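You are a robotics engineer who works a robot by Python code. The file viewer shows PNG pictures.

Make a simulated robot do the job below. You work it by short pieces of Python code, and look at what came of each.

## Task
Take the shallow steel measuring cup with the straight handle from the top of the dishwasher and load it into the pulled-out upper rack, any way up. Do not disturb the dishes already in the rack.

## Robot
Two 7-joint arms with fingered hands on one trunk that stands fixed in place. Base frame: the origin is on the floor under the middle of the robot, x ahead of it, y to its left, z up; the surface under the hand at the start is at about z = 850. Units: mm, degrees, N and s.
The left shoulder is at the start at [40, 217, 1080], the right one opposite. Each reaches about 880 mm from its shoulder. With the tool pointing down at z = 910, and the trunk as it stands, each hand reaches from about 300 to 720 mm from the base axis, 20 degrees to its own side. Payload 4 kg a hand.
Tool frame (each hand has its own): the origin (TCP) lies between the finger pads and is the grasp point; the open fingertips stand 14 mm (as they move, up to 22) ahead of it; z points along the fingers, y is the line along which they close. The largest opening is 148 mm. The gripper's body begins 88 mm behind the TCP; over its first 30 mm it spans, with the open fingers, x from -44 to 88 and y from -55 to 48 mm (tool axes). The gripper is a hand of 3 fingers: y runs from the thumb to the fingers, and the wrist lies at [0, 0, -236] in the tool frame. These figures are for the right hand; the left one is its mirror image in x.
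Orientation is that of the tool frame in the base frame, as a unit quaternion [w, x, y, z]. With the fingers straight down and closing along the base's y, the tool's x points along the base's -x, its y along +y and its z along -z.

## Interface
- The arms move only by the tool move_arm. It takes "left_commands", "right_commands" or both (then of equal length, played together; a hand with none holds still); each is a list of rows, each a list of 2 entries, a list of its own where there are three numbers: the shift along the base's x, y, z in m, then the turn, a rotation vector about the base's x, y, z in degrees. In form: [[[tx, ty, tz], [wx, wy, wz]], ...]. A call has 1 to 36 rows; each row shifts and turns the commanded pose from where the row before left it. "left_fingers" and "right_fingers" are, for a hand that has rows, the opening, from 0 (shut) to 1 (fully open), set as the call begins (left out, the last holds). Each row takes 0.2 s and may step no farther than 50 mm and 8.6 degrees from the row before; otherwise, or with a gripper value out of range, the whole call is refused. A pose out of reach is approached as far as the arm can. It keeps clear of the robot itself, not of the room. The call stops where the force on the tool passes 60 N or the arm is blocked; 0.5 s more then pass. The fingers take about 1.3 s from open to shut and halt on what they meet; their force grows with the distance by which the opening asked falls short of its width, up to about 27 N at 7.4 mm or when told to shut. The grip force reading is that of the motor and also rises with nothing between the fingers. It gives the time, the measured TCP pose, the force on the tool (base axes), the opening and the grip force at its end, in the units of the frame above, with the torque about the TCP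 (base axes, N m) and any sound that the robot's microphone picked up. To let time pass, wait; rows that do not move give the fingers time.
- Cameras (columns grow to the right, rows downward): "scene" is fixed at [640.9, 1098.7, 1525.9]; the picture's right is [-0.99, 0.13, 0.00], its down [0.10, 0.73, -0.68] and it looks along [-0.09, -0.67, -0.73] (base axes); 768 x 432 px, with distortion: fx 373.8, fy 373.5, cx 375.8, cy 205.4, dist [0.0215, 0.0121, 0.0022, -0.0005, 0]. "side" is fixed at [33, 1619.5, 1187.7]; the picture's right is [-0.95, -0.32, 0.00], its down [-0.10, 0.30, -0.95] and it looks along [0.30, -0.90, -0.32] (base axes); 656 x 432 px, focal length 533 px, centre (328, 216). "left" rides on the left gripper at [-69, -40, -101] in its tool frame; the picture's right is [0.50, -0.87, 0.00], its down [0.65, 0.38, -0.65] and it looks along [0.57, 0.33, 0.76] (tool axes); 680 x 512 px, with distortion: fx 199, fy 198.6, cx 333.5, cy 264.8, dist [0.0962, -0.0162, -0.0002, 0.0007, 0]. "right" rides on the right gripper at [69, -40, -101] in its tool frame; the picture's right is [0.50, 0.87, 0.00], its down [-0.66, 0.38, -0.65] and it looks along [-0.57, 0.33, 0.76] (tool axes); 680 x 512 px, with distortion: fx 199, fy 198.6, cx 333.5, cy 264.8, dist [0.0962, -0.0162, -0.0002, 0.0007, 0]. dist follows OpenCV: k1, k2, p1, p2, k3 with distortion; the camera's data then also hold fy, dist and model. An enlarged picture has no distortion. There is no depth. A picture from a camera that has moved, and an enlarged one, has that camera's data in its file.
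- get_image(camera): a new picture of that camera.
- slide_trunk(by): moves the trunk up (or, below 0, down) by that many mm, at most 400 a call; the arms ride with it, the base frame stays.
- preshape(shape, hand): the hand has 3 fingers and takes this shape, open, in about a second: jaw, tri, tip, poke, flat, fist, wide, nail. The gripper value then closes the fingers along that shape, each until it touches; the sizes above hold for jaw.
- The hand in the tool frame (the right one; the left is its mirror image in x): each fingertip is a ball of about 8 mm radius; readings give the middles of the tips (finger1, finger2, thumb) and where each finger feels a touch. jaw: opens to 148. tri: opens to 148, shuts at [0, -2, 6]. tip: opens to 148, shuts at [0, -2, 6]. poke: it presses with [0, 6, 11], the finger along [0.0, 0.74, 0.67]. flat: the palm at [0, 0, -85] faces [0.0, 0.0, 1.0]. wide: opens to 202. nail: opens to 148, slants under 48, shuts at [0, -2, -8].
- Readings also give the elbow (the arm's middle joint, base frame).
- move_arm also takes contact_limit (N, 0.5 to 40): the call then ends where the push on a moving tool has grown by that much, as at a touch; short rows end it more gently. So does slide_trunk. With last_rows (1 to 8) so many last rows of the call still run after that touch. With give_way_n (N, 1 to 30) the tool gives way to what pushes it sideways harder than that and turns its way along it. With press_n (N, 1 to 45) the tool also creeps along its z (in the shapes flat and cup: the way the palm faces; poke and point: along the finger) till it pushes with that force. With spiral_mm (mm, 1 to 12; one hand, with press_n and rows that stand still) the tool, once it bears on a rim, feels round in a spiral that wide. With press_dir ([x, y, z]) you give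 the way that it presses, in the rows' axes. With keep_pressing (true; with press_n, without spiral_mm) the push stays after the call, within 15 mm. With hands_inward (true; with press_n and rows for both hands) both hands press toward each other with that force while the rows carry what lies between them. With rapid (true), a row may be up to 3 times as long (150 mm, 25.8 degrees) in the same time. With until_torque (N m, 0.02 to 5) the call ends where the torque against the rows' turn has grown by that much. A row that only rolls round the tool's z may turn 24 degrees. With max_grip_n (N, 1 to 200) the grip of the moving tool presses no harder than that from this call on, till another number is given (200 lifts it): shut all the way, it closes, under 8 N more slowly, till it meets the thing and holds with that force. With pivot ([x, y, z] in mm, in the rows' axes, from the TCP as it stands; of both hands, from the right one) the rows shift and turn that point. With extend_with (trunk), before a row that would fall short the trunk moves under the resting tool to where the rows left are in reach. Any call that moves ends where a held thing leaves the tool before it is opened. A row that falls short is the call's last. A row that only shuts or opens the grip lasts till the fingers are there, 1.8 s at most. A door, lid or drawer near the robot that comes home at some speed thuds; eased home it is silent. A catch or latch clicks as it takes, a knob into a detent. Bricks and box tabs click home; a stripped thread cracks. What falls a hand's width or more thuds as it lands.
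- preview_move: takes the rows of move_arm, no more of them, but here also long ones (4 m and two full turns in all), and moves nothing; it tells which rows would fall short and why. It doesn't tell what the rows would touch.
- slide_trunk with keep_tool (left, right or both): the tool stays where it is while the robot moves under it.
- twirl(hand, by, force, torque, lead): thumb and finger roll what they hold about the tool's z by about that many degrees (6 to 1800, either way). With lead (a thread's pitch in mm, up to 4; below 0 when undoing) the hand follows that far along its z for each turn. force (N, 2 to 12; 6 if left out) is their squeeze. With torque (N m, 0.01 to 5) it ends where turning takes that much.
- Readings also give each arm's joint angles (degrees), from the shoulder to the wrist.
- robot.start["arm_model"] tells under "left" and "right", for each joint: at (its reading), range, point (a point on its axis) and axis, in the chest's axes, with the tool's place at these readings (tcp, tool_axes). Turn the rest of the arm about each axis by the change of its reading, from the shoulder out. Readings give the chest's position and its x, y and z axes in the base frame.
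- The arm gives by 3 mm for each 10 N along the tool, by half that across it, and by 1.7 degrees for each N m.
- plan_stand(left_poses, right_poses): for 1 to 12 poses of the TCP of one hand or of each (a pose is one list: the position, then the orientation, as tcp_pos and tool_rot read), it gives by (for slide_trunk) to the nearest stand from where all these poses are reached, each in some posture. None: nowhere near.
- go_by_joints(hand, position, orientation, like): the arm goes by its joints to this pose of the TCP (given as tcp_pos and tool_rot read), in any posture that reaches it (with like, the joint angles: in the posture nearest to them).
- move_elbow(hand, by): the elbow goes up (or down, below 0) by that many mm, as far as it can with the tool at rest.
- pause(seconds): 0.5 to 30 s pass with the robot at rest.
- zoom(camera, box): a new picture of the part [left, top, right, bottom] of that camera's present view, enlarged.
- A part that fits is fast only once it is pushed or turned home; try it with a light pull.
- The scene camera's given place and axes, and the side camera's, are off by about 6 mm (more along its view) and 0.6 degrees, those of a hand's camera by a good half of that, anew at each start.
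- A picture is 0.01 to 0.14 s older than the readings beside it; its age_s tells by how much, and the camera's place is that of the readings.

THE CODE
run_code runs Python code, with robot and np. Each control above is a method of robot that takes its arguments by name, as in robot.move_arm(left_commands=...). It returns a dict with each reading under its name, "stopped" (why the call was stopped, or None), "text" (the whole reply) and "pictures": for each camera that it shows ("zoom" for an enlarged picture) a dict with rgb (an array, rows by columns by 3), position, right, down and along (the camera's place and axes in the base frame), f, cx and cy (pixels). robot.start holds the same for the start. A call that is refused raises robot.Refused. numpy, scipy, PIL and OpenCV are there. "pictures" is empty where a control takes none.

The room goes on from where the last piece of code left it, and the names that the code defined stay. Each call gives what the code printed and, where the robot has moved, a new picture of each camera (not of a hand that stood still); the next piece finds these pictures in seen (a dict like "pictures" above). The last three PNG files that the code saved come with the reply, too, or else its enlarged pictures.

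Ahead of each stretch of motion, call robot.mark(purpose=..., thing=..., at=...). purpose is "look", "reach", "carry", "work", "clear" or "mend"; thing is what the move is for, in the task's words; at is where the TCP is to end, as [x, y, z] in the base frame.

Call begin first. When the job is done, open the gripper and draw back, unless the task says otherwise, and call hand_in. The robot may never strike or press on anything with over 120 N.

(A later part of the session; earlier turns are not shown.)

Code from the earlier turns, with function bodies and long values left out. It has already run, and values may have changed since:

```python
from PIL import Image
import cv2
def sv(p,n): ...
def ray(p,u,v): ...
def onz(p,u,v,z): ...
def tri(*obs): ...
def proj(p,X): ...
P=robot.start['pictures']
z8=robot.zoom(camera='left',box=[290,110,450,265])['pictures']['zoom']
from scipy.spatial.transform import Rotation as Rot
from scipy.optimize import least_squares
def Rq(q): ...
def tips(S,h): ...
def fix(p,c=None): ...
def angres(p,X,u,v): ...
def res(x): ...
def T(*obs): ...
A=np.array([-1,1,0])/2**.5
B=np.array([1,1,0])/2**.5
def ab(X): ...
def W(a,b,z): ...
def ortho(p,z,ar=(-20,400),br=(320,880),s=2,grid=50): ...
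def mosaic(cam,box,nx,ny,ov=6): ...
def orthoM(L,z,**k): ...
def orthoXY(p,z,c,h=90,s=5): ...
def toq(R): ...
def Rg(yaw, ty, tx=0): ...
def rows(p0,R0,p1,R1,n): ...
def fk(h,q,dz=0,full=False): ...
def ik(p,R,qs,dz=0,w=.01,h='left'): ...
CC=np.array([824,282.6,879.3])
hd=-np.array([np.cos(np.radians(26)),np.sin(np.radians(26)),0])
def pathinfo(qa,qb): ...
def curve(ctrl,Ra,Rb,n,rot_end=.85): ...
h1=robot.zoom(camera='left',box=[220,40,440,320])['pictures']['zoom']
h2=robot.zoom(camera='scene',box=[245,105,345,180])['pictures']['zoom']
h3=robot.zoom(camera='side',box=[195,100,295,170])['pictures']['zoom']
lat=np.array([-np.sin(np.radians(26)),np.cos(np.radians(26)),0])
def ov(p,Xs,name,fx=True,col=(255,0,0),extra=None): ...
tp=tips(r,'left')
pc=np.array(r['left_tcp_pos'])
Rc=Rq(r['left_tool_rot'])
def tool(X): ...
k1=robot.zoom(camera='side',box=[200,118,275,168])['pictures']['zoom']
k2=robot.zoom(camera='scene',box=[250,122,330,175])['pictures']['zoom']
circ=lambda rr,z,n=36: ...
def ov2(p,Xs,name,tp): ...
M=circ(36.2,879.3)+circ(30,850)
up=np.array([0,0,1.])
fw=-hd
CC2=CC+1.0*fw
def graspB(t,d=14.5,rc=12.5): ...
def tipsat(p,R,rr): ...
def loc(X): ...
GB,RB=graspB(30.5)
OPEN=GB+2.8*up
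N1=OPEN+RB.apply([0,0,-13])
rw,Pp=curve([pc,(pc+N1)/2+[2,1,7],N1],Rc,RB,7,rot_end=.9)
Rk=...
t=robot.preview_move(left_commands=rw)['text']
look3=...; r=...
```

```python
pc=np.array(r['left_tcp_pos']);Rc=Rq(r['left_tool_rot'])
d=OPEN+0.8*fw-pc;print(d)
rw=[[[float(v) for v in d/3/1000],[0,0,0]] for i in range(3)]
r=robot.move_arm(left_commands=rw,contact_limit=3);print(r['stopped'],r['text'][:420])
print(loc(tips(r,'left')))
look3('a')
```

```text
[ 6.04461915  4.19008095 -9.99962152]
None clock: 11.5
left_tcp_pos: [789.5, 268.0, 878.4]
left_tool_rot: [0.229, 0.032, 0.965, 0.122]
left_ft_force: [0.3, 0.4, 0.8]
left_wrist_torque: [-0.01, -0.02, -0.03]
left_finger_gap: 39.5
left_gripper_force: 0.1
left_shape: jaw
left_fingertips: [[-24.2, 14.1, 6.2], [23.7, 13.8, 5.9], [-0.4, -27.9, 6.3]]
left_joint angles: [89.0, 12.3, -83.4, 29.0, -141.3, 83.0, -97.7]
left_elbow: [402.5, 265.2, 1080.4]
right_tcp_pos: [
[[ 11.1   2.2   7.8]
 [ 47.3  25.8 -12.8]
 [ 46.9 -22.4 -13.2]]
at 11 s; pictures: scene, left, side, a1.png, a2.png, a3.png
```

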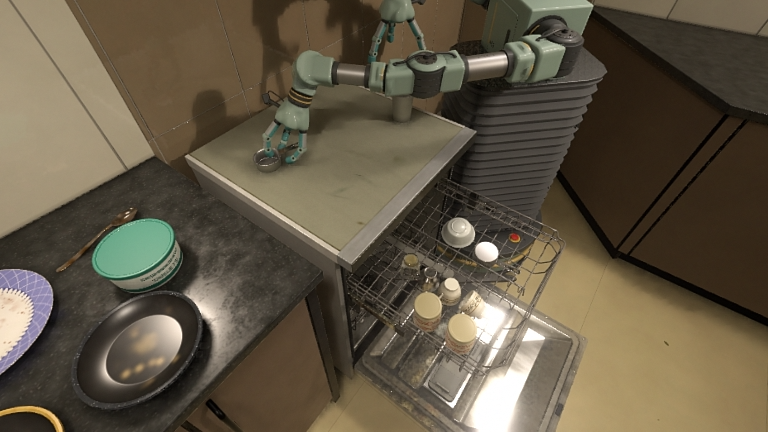

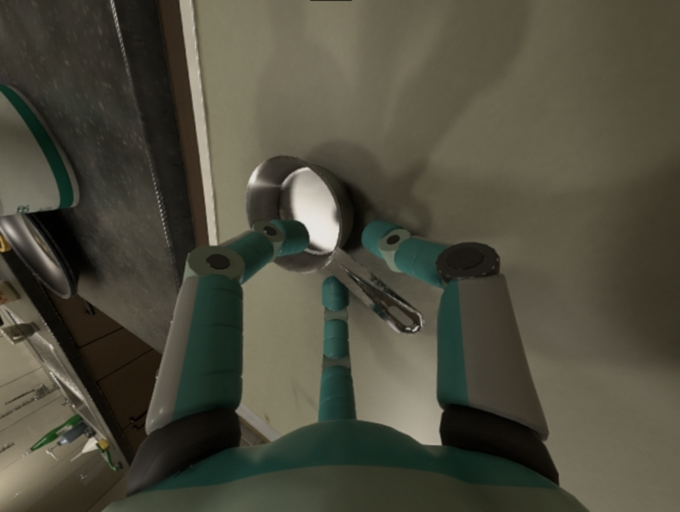

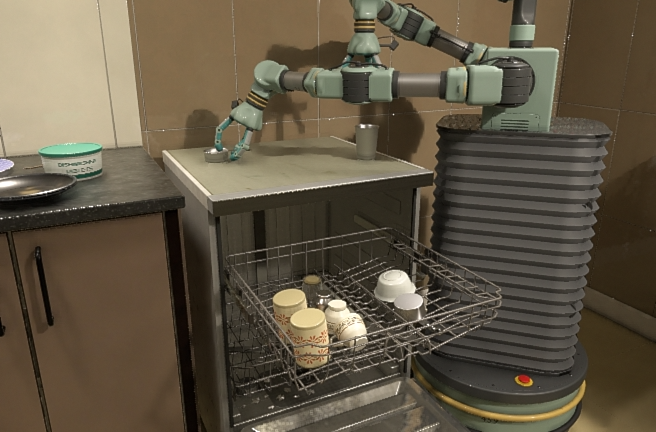

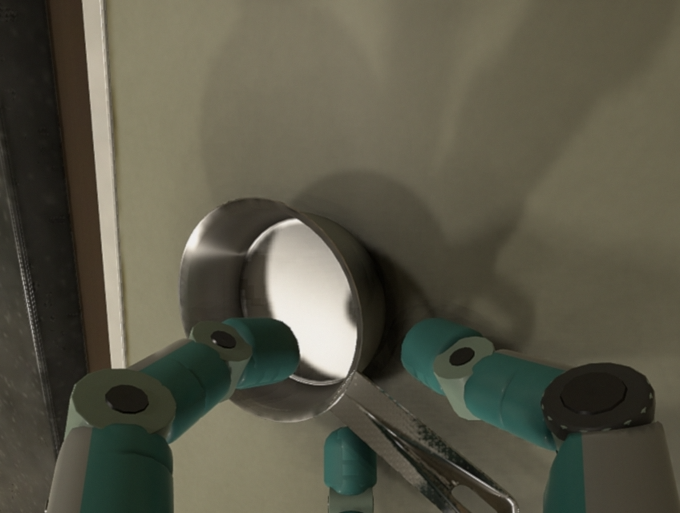

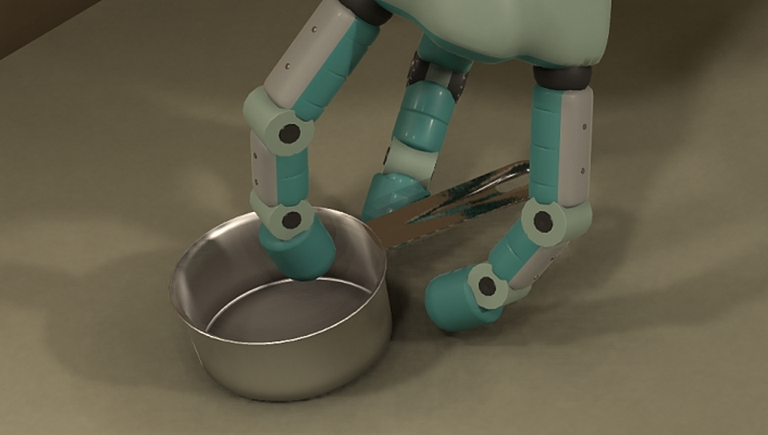

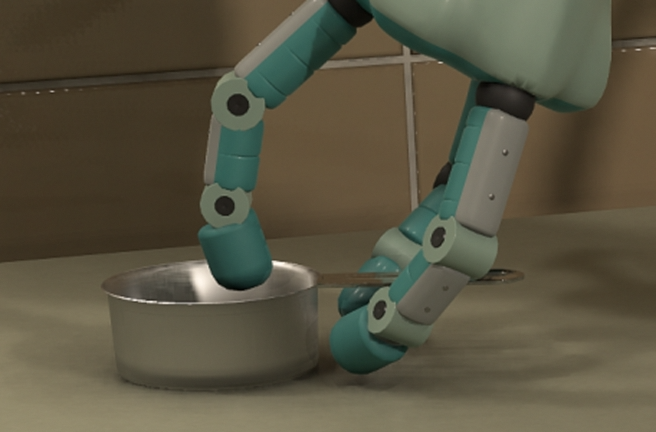

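```python
d=(-1.5*lat-4.6*up)/1000
r=robot.move_arm(left_commands=[[[float(v) for v in d/2],[0,0,0]]]*2,left_fingers=.16);print(r['stopped'],r['text'][:300]);print(loc(tips(r,'left')))
r=robot.move_arm(left_commands=[[[0,0,-.001],[0,0,0]]]+[[[0,0,0],[0,0,0]]]*3,left_fingers=0,max_grip_n=14);print(r['stopped'],r['text'][:620])
print(loc(tips(r,'left')))
look3('a')
```

```text
None clock: 12.5
left_tcp_pos: [790.4, 264.8, 871.6]
left_tool_rot: [0.229, 0.033, 0.965, 0.122]
left_ft_force: [-1.0, 0.3, -0.5]
left_wrist_torque: [0.0, -0.03, -0.03]
left_finger_gap: 22.8
left_gripper_force: 0.1
left_shape: jaw
left_fingertips: [[-10.0, 4.7, 1.5], [9.9, 5.1, 2.4], [0.1, -14.6, 3.3]]
l
[[ 28.7  -2.2  -3.5]
 [ 43.    8.1 -12.8]
 [ 43.7 -13.9 -14.3]]
None clock: 14.0
left_tcp_pos: [790.6, 265.0, 871.3]
left_tool_rot: [0.229, 0.032, 0.965, 0.122]
left_ft_force: [0.3, 0.2, 0.2]
left_mean force: [0.13, 0.14, 0.41]
left_wrist_torque: [-0.01, 0.02, -0.01]
left_finger_gap: 3.2
left_gripper_force: 14.3
left_shape: jaw
left_fingertips: [[-9.8, 5.4, 5.8], [5.9, 3.0, 5.9], [-0.6, -7.2, 4.2]]
left_touch: [[-4.7, 2.5, 3.3], [3.8, 2.2, 6.0], -]
left_joint angles: [88.5, 11.8, -83.3, 28.4, -141.2, 82.5, -97.5]
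left_elbow: [404.3, 260.6, 1078.5]
right_tcp_pos: [445.5, 80.2, 1054.0]
right_tool_rot: [-0.002, 0.0, 1.0, -0.001]
right_ft_force: [-0.6, 1.1, -0.4]
right_mean force: [0.
[[ 26.1  -1.4  -7.4]
 [ 38.9   4.4 -14.9]
 [ 39.3  -7.7 -13.2]]
at 14 s; pictures: scene, left, side, a1.png, a2.png, a3.png
```

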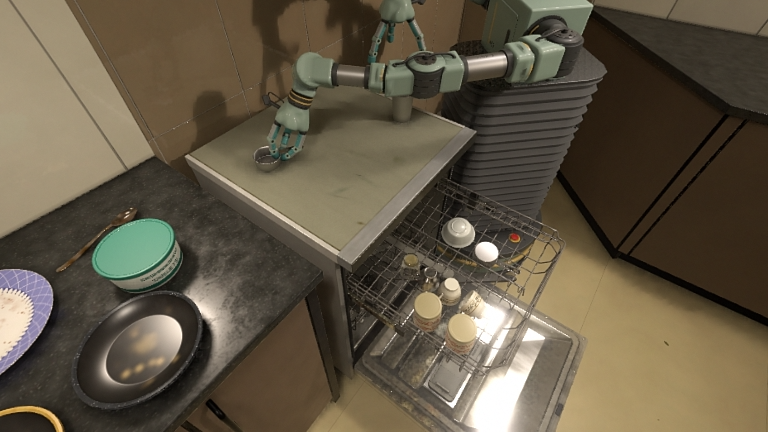

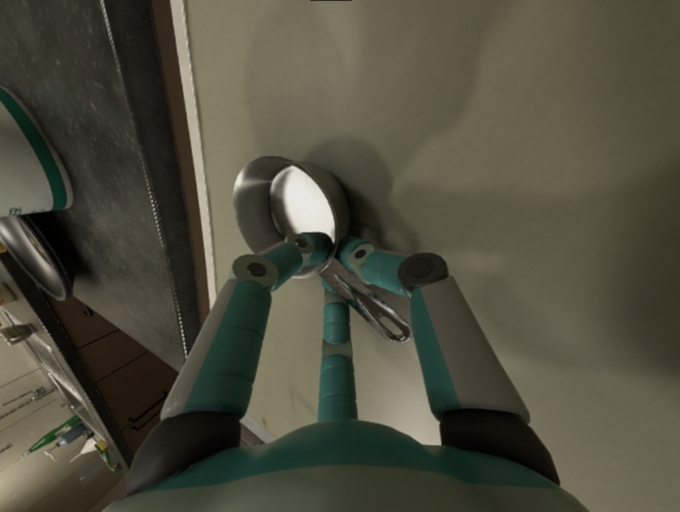

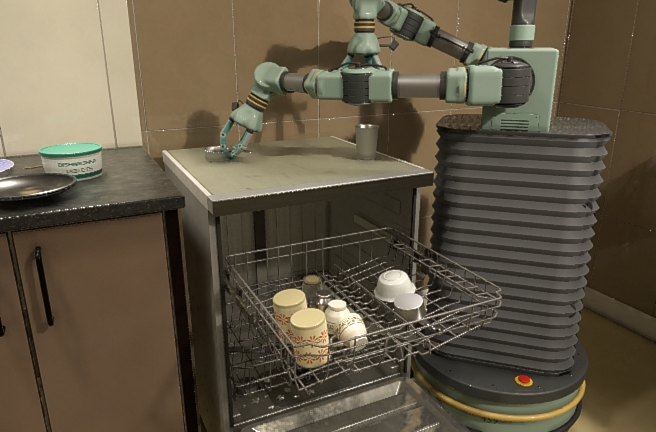

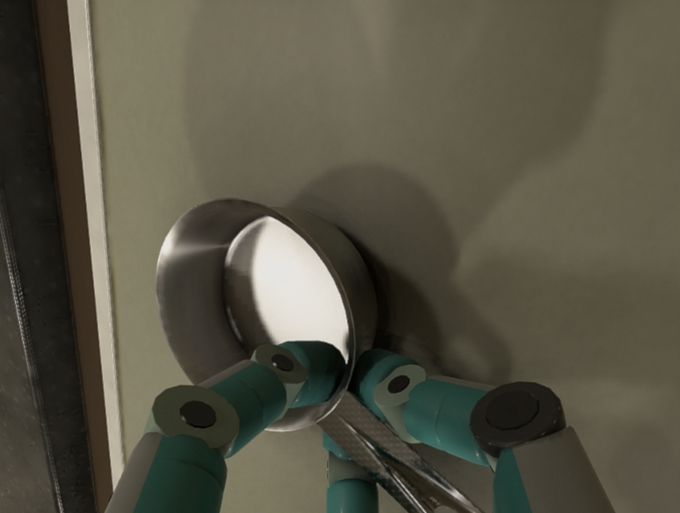

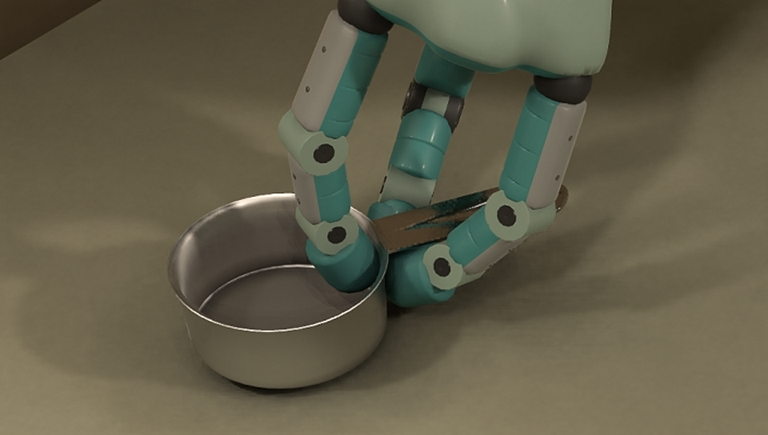

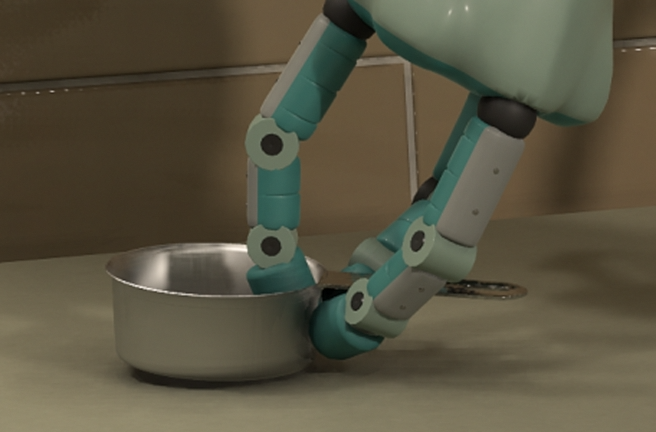

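```python
robot.mark(purpose='carry',thing='steel measuring cup',at=[float(v) for v in W(267,530,605)])
rw=[[[-.001,0,.005],[0,0,0]],[[-.002,.001,.010],[0,0,0]],[[-.005,.002,.014],[0,0,0]],[[-.008,.004,.014],[0,0,0]],[[-.008,.005,.009],[0,0,0]]]
r=robot.move_arm(left_commands=rw);print(r['stopped'],r['text'][:620])
h1=robot.zoom(camera='left',box=[200,110,460,370])['pictures']['zoom'];h1['cam']='left'
c=proj(fix(P['scene']),r['left_tcp_pos'])[0];h2=robot.zoom(camera='scene',box=[int(c[0]-42),int(c[1]-30),int(c[0]+38),int(c[1]+25)])['pictures']['zoom'];h2['cam']='scene'
c=proj(fix(P['side']),r['left_tcp_pos'])[0];h3=robot.zoom(camera='side',box=[int(c[0]-38),int(c[1]-30),int(c[0]+37),int(c[1]+20)])['pictures']['zoom'];h3['cam']='side'
sv(h1,'a1.png');sv(h2,'a2.png');sv(h3,'a3.png')
```

```text
None clock: 16.4
left_tcp_pos: [765.7, 277.5, 922.9]
left_tool_rot: [0.229, 0.033, 0.965, 0.122]
left_ft_force: [-0.4, 0.4, -0.7]
left_wrist_torque: [-0.01, 0.0, 0.02]
left_finger_gap: 3.4
left_gripper_force: 13.7
left_shape: jaw
left_fingertips: [[-9.8, 5.4, 5.8], [5.9, 3.0, 5.9], [-0.6, -7.2, 4.2]]
left_touch: [[-5.1, 2.3, 4.4], [4.3, 3.3, 6.2], -]
left_joint angles: [93.5, 20.6, -86.4, 46.2, -142.2, 91.7, -93.8]
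left_elbow: [390.8, 315.3, 1103.1]
right_tcp_pos: [445.4, 80.2, 1054.1]
right_tool_rot: [-0.001, 0.0, 1.0, -0.001]
right_ft_force: [0.1, -0.2, -0.4]
right_wrist_torque: [0.01, 0.03, 0.01]
right_finger_gap:
at 16 s; pictures: scene, left, side, a1.png, a2.png, a3.png
```

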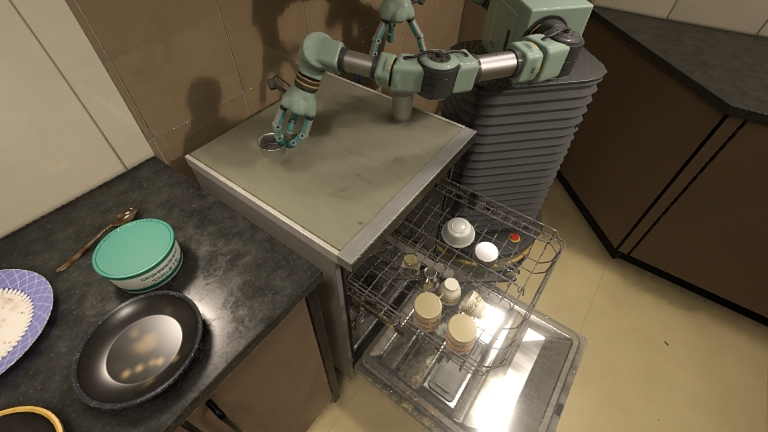

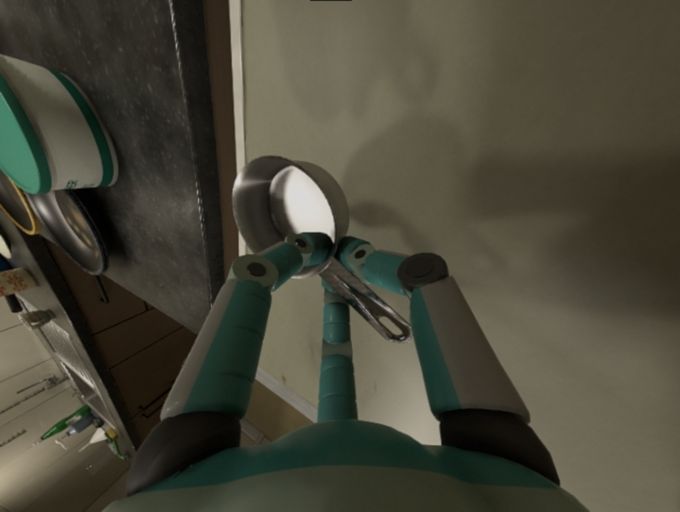

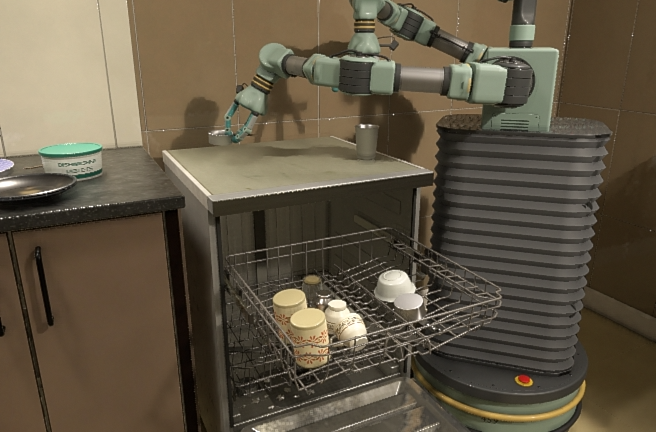

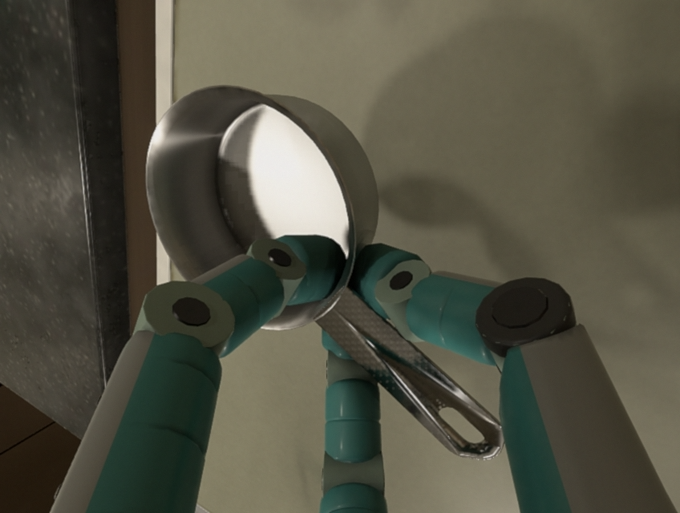

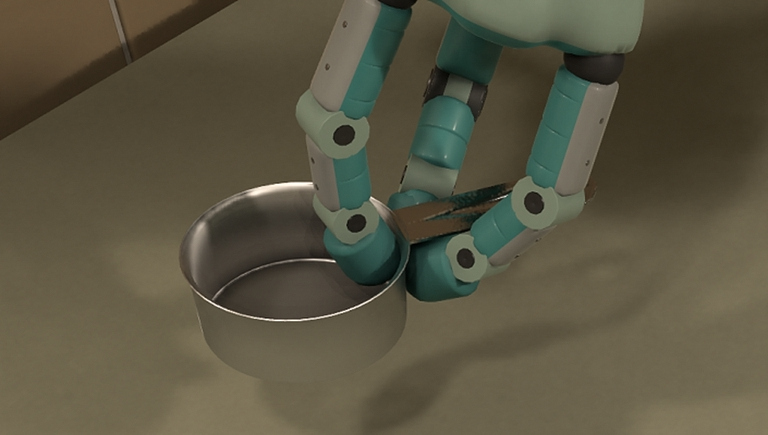

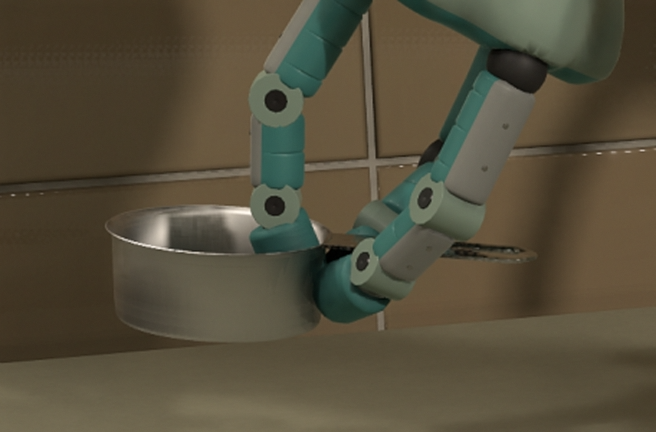

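```python
pc=np.array(r['left_tcp_pos']);Rc=Rq(r['left_tool_rot'])
rimobs=[(fix(h2),[(180,255),(200,214),(250,188),(300,182),(215,305),(280,320),(340,312),(390,285),(408,248)]),
(fix(h3),[(106,225),(140,209),(200,205),(140,246),(200,253),(240,254)])]
hh=dict(h1);Rr=Rot.from_rotvec(np.radians(1.0)*h1['right'])
for k in('right','down','along'): hh[k]=Rr.apply(h1[k])
print(proj(h1,tips(r,'left')).round(),proj(hh,tips(r,'left')).round())
rimobs.append((hh,[(146,175),(165,115),(220,86),(280,106),(330,165),(355,240),(345,290),(280,329),(165,250)]))
tipobs=[(hh,(493,450)),(fix(h3),(536,256))]
th=np.linspace(0,2*np.pi,720);ring=np.stack([36.2*np.cos(th),36.2*np.sin(th),0*th],1)
Rcup0=Rot.from_euler('z',206,degrees=True)   # cup frame: x along the handle, z out of the mouth, origin at the rim's middle
def resc(x):
    R=Rot.from_rotvec(x[3:6],degrees=True)*Rcup0;o=[]
    for p,uv in rimobs:
        pr=proj(p,x[:3]+R.apply(ring));sc=np.linalg.norm(x[:3]-p['position'])/p['f']
        o+=[np.min(np.linalg.norm(pr-q,axis=1))*sc for q in uv]
    for p,uv in tipobs:
        sc=np.linalg.norm(x[:3]-p['position'])/p['f'];o+=list((proj(p,x[:3]+R.apply([102,0,0]))[0]-uv)*sc)
    return np.array(o)
o=least_squares(resc,np.r_[CC2+pc-[790.6,265,871.3],0,0,0],diff_step=None,x_scale=1);print(o.x.round(1),o.fun.round(1))
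Rcup=Rot.from_rotvec(o.x[3:6],degrees=True)*Rcup0;pcup=o.x[:3]
cup_t=Rc.inv().apply(pcup-pc);cup_R=Rc.inv()*Rcup;print(cup_t.round(1),cup_R.as_matrix().round(2),Rcup.as_matrix().round(3))
w1=robot.zoom(camera='side',box=[335,290,430,355])['pictures']['zoom'];w1['cam']='side';sv(w1,'w1.png')
w2=robot.zoom(camera='scene',box=[455,255,535,320])['pictures']['zoom'];w2['cam']='scene';sv(w2,'w2.png')
w3=robot.zoom(camera='side',box=[315,260,395,315])['pictures']['zoom'];w3['cam']='side';sv(w3,'w3.png')
```

```text
[[323. 260.]
 [354. 290.]
 [372. 267.]] [[323. 267.]
 [354. 297.]
 [372. 274.]]
[ 7.993e+02  2.938e+02  9.349e+02 -1.000e-01 -5.900e+00 -4.800e+00] [ 1.   0.2  0.3  0.2  0.1  0.3  0.4  0.2  0.1  0.6  1.1  0.7  1.3  0.5
  0.2  1.   1.2  1.3  0.2  1.3  0.1  0.3  0.1  0.7 -0.1 -0.1 -1.6 -0.3]
[-33.3  19.1   8.3] [[ 0.83 -0.45 -0.34]
 [-0.38 -0.89  0.25]
 [-0.42 -0.08 -0.91]] [[-0.928  0.359 -0.103]
 [-0.362 -0.932  0.006]
 [-0.093  0.043  0.995]]
at 16 s; pictures: w1.png, w2.png, w3.png
```

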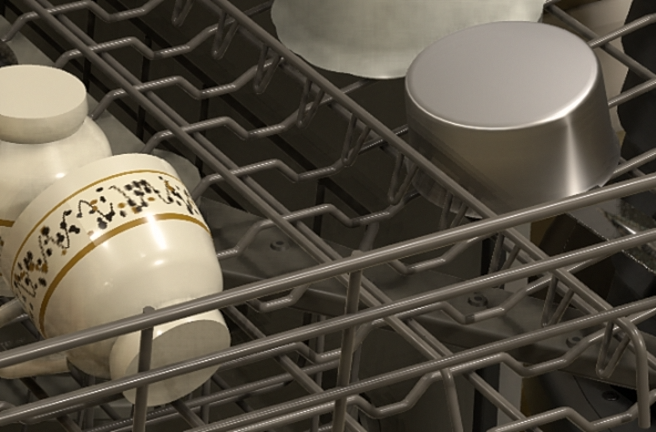

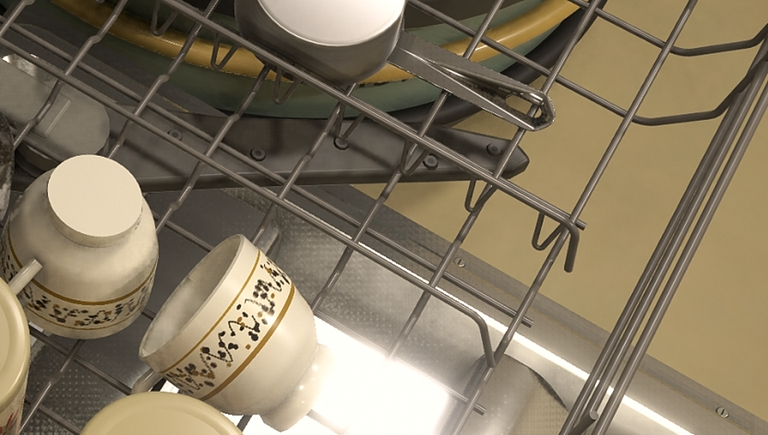

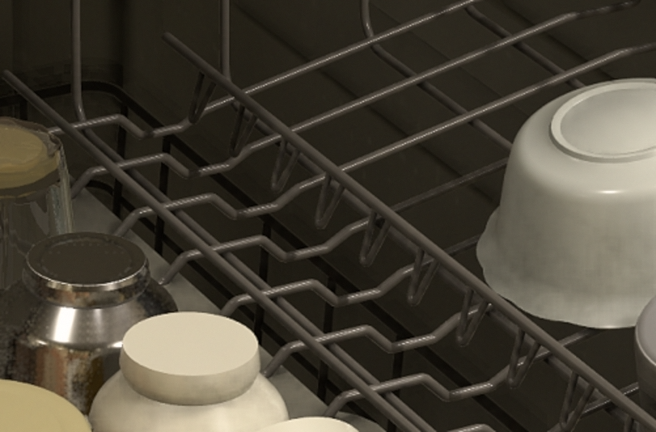

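```python
def onplane(p,u,v,n,c):
    o_,d_=ray(fix(p),u,v);return o_+d_*(c-o_@n)/(d_@n)
prof=[(268,368),(280,353),(300,345),(365,330),(393,347),(410,344),(437,335),(460,318)]
for a in (106,142):
    print(a,[ab(onplane(w3,u,v,A,a))[1:].tolist() for u,v in prof])
def line_bz(obs):
    # a wire along a: each picture point gives a line in the (b,z) plane
    Mx=[];y=[]
    for p,u,v in obs:
        o_,d_=ray(fix(p),u,v);o2=np.array([o_@B,o_[2]]);d2=np.array([d_@B,d_[2]]);n=np.array([-d2[1],d2[0]])/np.linalg.norm(d2);Mx.append(n);y.append(n@o2)
    x=np.linalg.lstsq(np.array(Mx),np.array(y),rcond=None)[0];return x.round(1),(np.array(Mx)@x-y).round(1)
print('rail1',line_bz([(w2,330,91),(w2,540,208),(w1,330,88),(w1,440,176),(w3,170,40),(w3,440,258),(z8,256,170),(z8,205,330)]))
print('rail2',line_bz([(w2,100,99),(w2,400,270),(w1,130,95),(w1,300,238),(w3,10,75),(w3,240,283),(z8,162,160),(z8,135,305)]))
print('low 570',line_bz([(w2,300,192),(w2,500,307),(w3,300,320),(z8,166,290)]))
print('rail1 end',ab(T((w2,569,268),(w1,645,425))[0]),T((w2,569,268),(w1,645,425))[1])
def sect(p,name):
    im=cv2.resize(p['rgb'],None,fx=1.5,fy=1.5,interpolation=cv2.INTER_CUBIC);q=fix(p)
    for b,z in ((531.5,578),(595,576),(570,552)):
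        for u,v in proj(q,[W(a,b,z) for a in range(100,330,10)]): cv2.circle(im,(int(u*1.5),int(v*1.5)),2,(255,0,0),-1)
    for a in (213,249,285):
        for u,v in proj(q,[W(a,b,z) for b,z in((586,555),(572,555),(558,555),(548,546),(535,546),(600,546),(612,546))]): cv2.circle(im,(int(u*1.5),int(v*1.5)),2,(0,255,0),-1)
    Image.fromarray(im).save(name)
sect(w1,'s1.png');sect(w2,'s2.png');sect(z8,'s3.png')
```

```text
106 [[612.1, 570.7], [607.9, 574.9], [600.9, 576.0], [577.9, 575.9], [567.6, 567.6], [561.5, 567.3], [551.7, 568.2], [543.4, 572.2]]
142 [[631.8, 592.6], [627.9, 596.7], [621.1, 597.7], [598.9, 597.6], [589.0, 589.6], [583.0, 589.3], [573.6, 590.1], [565.7, 594.1]]
rail1 (array([526.7, 572. ]), array([-0. , -0.1,  0.2,  0.1,  0.2, -0.5,  2.5, -2.5]))
rail2 (array([594.7, 573.9]), array([ 0.5,  1.9, -1.7, -0.1,  0.8, -0.9, -1.1,  0.5]))
low 570 (array([569.9, 552.9]), array([ 0.4,  0.7, -0.9, -0.3]))
rail1 end [328.9 529.5 546. ] [np.float64(0.8), np.float64(0.8)]
at 16 s; pictures: s1.png, s2.png, s3.png
```

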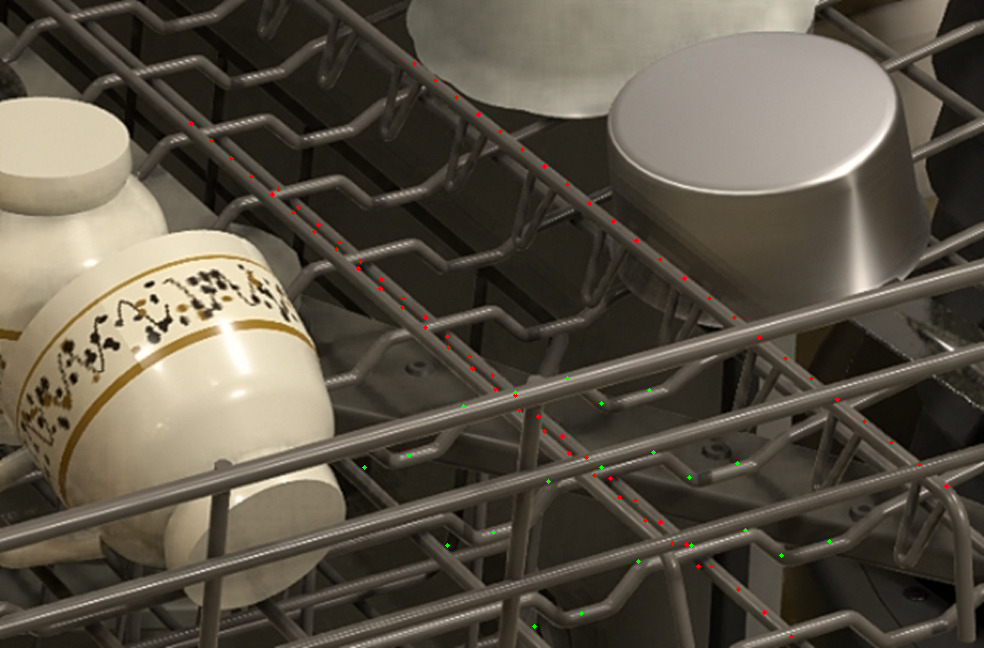

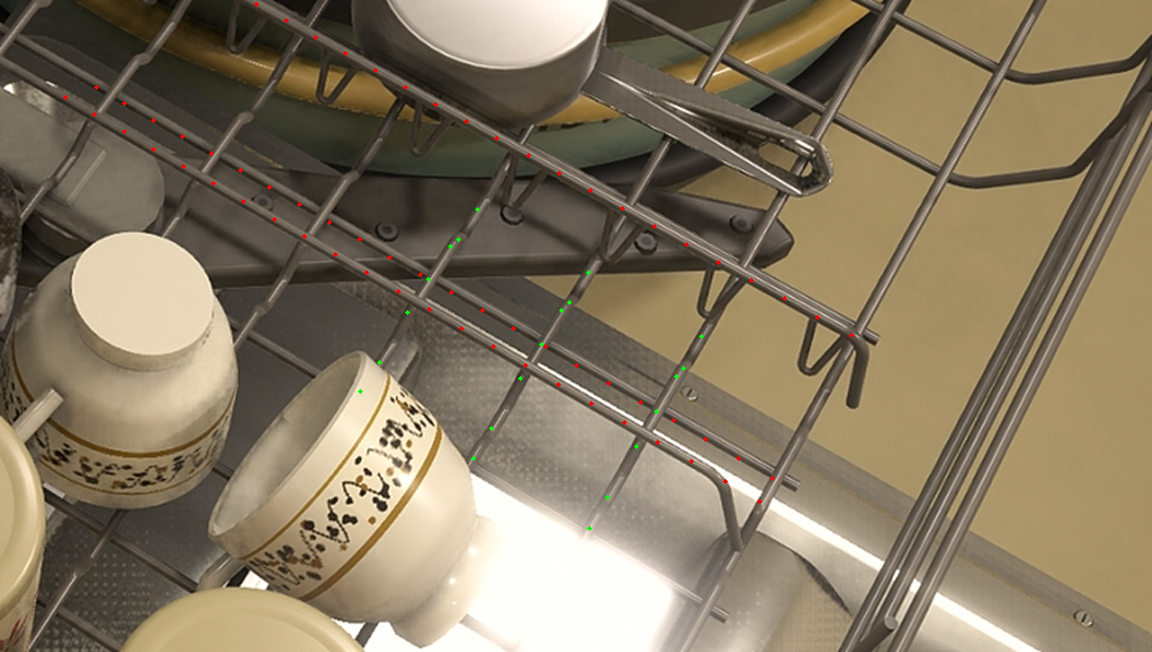

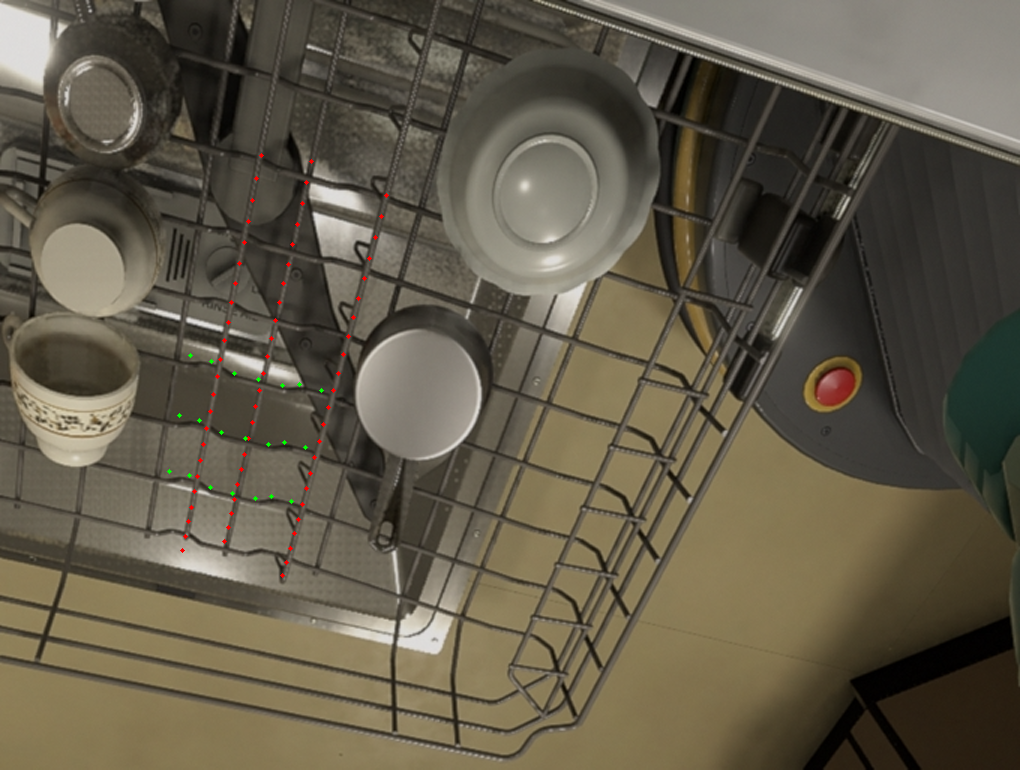

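```python
wires=[W(a,531,577) for a in np.arange(200,322,1.)]+[W(a,595,575.5) for a in np.arange(200,305,1.)]+[W(a,570,552) for a in np.arange(200,325,1.)]
pb=np.array([(520,556),(535,546),(548,546),(557,555),(587,555),(597,546),(612,546),(620,555),(660,555)],float)
for a in (213,249,285,321):
    bb=np.arange(520,660,1.);wires+=[W(a,b,z) for b,z in zip(bb,np.interp(bb,pb[:,0],pb[:,1]))]
wires=np.array(wires)
def sdf(X):
    rr=np.hypot(X[:,0],X[:,1]);z=X[:,2];f=3.
    dr=(rr-(34.3+z*(2.3/29.3)))+f;dz=-29.3-z+f
    d=np.hypot(np.maximum(dr,0),np.maximum(dz,0))+np.minimum(np.maximum(dr,dz),0)-f
    d=np.where(z>0,np.hypot(np.maximum(d,0),z),d)
    return np.minimum(d,np.hypot(np.maximum(rr-36.2,0),z)-.3)
def cupR(phi): return Rot.from_euler('z',225,degrees=True)*Rot.from_euler('y',-phi,degrees=True)
def rest(b,phi,a=267):
    R=cupR(phi)
    for z in np.arange(625,570,-.2):
        c=W(a,b,z);d=sdf(R.inv().apply(wires-c))-1.75
        if d.min()<0: return z,(c+R.apply([11,0,-14]))[2],ab(wires[d.argmin()])
for phi in (10,15,20,25,28,31,34,38,42,46):
    L=[(rest(b,phi)[1],b) for b in np.arange(552,580,1.)];cz,b=min(L)
    print(phi,b,round(cz,1),round(rest(b,phi)[0],1),rest(b-1,phi)[2],rest(b+1,phi)[2])
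```

```text
10 564.0 590.7 602.6 [265. 531. 577.] [267.  595.  575.5]
15 565.0 589.3 600.0 [265. 531. 577.] [267.  595.  575.5]
20 565.0 588.2 597.6 [265. 531. 577.] [267.  595.  575.5]
25 565.0 587.4 595.4 [267. 531. 577.] [267.  595.  575.5]
28 564.0 587.4 594.6 [246. 531. 577.] [267.  595.  575.5]
31 562.0 588.3 594.6 [244. 531. 577.] [267.  595.  575.5]
34 561.0 589.1 594.6 [244. 531. 577.] [285. 567. 555.]
38 559.0 590.5 594.8 [244. 531. 577.] [249. 563. 555.]
42 558.0 592.0 595.0 [244. 531. 577.] [285. 560. 555.]
46 557.0 592.8 594.6 [244. 531. 577.] [285. 557. 555.]
at 16 s; pictures: none, as the robot has not moved
```

```python
RP=cupR(27)*cup_R.inv();CP=W(267,564,595);PP=CP-RP.apply(cup_t)
print(PP.round(1),ab(PP),RP.apply([0,0,1]).round(2),toq(RP))
HP_=PP+55*up
rw,Pp=curve([pc,[560,370,965],W(150,540,1010),W(267,ab(PP)[1],950),HP_],Rc,RP,24,rot_end=.7)
Rk=Rc
cupm=np.vstack([ring[::30],ring[::30]*.9+[0,0,-29.3],[[103,0,0]]])
for i,w in enumerate(rw):
    Rk=Rot.from_rotvec(w[1],degrees=True)*Rk
    X=Pp[i+1]+Rk.apply(cup_t+cup_R.apply(cupm));aa=X@A
    print(Pp[i+1].round(),round(np.linalg.norm(w[0])*1000),'edge clear',round(np.min(np.hypot(np.maximum(aa-8,0),np.maximum(X[:,2]-853,0)))))
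print(robot.preview_move(left_commands=rw+rows(HP_,RP,PP,RP,2))['text'])
```

```text
[185.  558.9 604.7] [264.4 526.  604.7] [-0.09  0.03 -1.  ] [-0.04006547553535905, -0.15641319995653388, 0.9866536850013015, 0.021075445970030776]
[749. 285. 926.] 18 edge clear 53
[729. 294. 930.] 23 edge clear 56
[705. 305. 935.] 27 edge clear 60
[677. 317. 940.] 31 edge clear 64
[646. 330. 945.] 34 edge clear 68
[613. 345. 950.] 37 edge clear 71
[578. 361. 955.] 39 edge clear 74
[541. 378. 960.] 41 edge clear 76
[502. 395. 963.] 43 edge clear 77
[462. 414. 965.] 44 edge clear 76
[421. 433. 965.] 45 edge clear 73
[381. 452. 962.] 45 edge clear 72
[341. 472. 955.] 45 edge clear 84
[302. 491. 942.] 45 edge clear 108
[268. 510. 922.] 44 edge clear 136
[239. 526. 895.] 43 edge clear 164
[218. 538. 862.] 41 edge clear 185
[204. 547. 826.] 39 edge clear 201
[195. 552. 791.] 37 edge clear 211
[190. 556. 758.] 34 edge clear 217
[187. 558. 728.] 31 edge clear 221
[186. 559. 701.] 27 edge clear 222
[185. 559. 678.] 23 edge clear 223
[185. 559. 660.] 18 edge clear 223
every row is in reach
left fingertips at the last pose, as now bent (base frame): [[192.0, 566.0, 600.0], [179.0, 560.0, 601.0], [188.0, 552.0, 602.0]]
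at 16 s; pictures: scene, side
```

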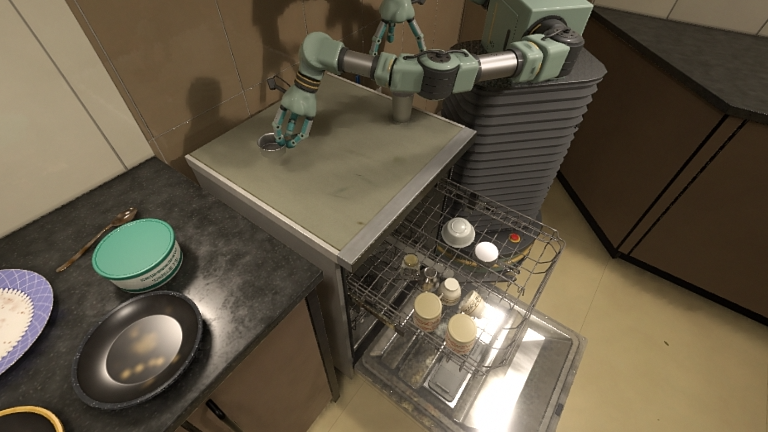

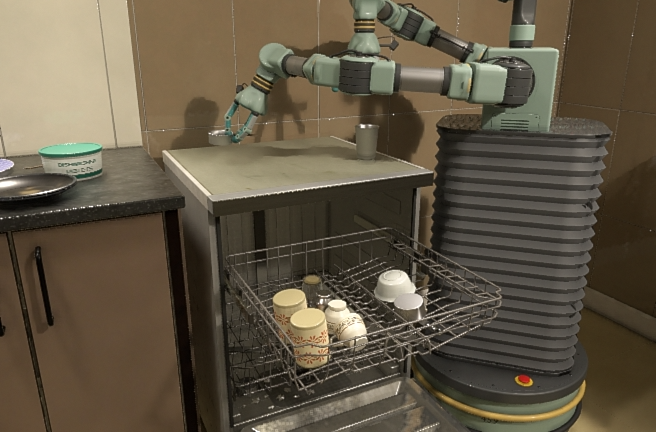

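```python
HP_=PP+32*up
rw,Pp=curve([pc,[560,370,965],W(150,540,1010),W(267,ab(PP)[1],950),HP_],Rc,RP,27,rot_end=.7)
robot.mark(purpose='carry',thing='steel measuring cup',at=[float(v) for v in PP])
assert robot.preview_move(left_commands=rw)['text'].startswith('every')
r=robot.move_arm(left_commands=rw);print(r['stopped'],r['text'][:620]);print(HP_,toq(RP))
def look(tag='a'):
    global h1,h2,h3
    h1=robot.zoom(camera='left',box=[190,100,470,370])['pictures']['zoom'];h1['cam']='left'
    h2=robot.zoom(camera='scene',box=[450,235,545,310])['pictures']['zoom'];h2['cam']='scene'
    h3=robot.zoom(camera='side',box=[345,275,455,355])['pictures']['zoom'];h3['cam']='side'
look()
def overlay():
    pc=np.array(r['left_tcp_pos']);Rc=Rq(r['left_tool_rot'])
    X=pc+Rc.apply(cup_t+cup_R.apply(np.vstack([ring[::20],[[102,0,0]]])))
    hh=dict(h1);Rr=Rot.from_rotvec(np.radians(1.0)*h1['right'])
    for k in('right','down','along'): hh[k]=Rr.apply(h1[k])
    ov(hh,wires[::8],'a1.png',fx=False,col=(0,255,0),extra=X);ov(h2,wires[::8],'a2.png',col=(0,255,0),extra=X);ov(h3,wires[::8],'a3.png',col=(0,255,0),extra=X)
overlay()
```

```text
None clock: 23.1
left_tcp_pos: [186.1, 559.0, 638.7]
left_tool_rot: [-0.039, -0.16, 0.986, 0.021]
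left_ft_force: [0.6, -0.8, -0.5]
left_wrist_torque: [-0.03, 0.01, 0.02]
left_finger_gap: 3.7
left_gripper_force: 9.9
left_shape: jaw
left_fingertips: [[-9.6, 4.1, 5.5], [5.9, 3.0, 5.9], [-0.6, -7.2, 4.2]]
left_touch: [[-4.9, 2.0, 3.8], -, -]
left_joint angles: [102.0, 103.1, -141.2, 110.1, -128.9, 69.7, -76.0]
left_elbow: [-20.5, 575.7, 1047.9]
right_tcp_pos: [445.4, 80.2, 1054.1]
right_tool_rot: [-0.001, 0.0, 1.0, -0.001]
right_ft_force: [-0.5, -0.6, 0.3]
right_wrist_torque: [-0.02, -0.04, -0.02]
right_finger_gap: 148.1

[185.02906017 558.88002622 636.65859681] [-0.04006547553535905, -0.15641319995653388, 0.9866536850013015, 0.021075445970030776]
at 23 s; pictures: scene, left, side, a1.png, a2.png, a3.png
```

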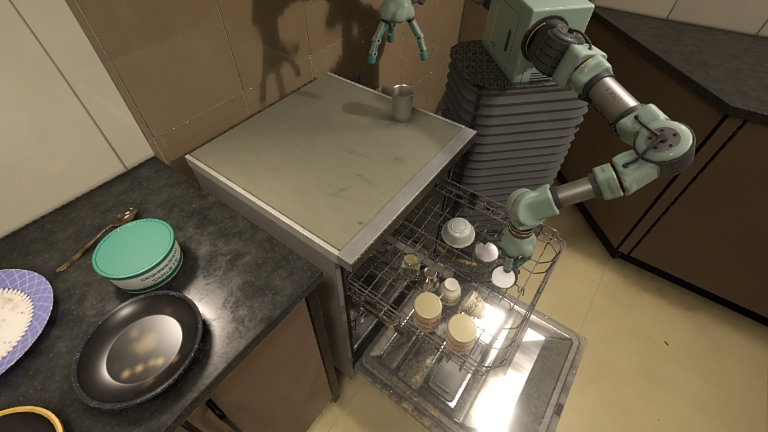

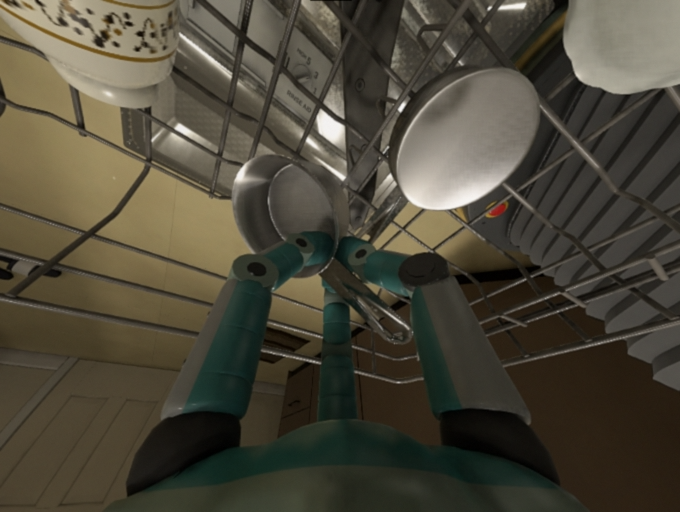

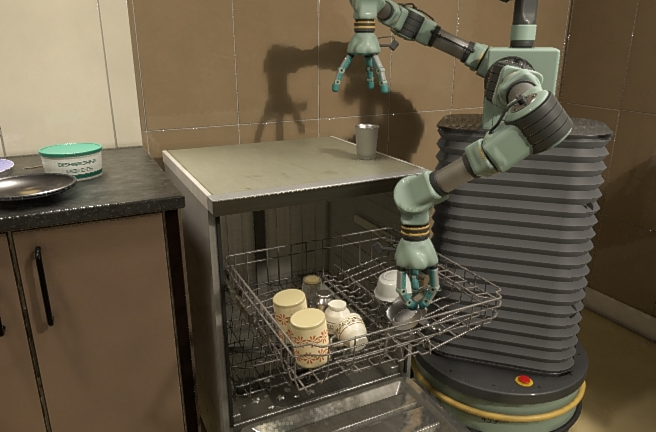

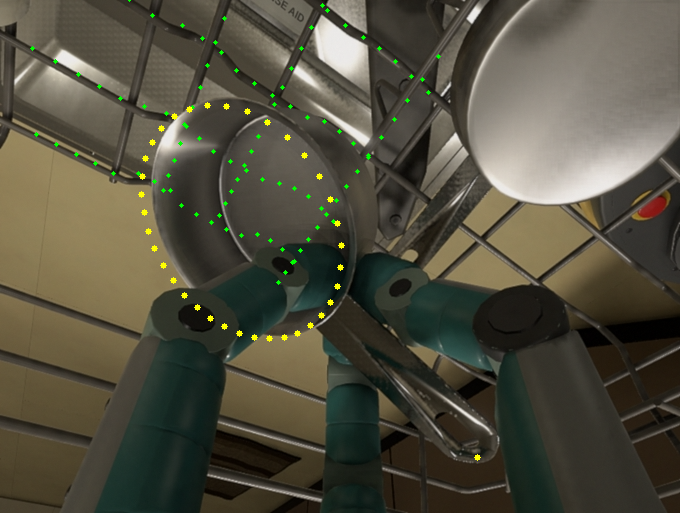

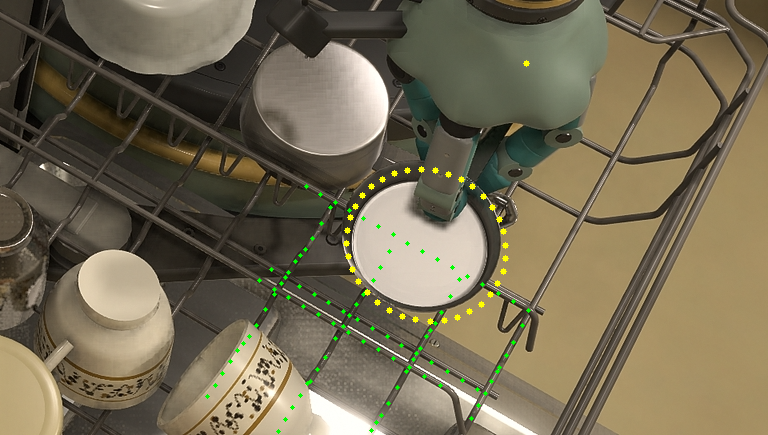

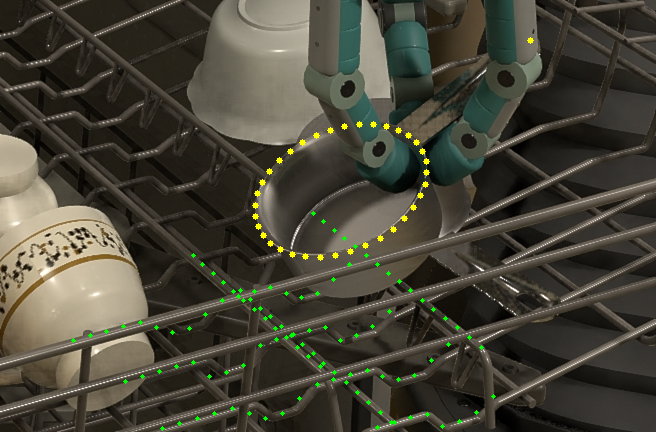

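```python
g2=robot.zoom(camera='scene',box=[470,250,535,300])['pictures']['zoom'];g2['cam']='scene';sv(g2,'g2.png')
g3=robot.zoom(camera='side',box=[370,290,440,340])['pictures']['zoom'];g3['cam']='side';sv(g3,'g3.png')
g1=robot.zoom(camera='left',box=[190,0,470,290])['pictures']['zoom'];g1['cam']='left';sv(g1,'g1.png')
```

```text
at 23 s; pictures: g2.png, g3.png, g1.png
```

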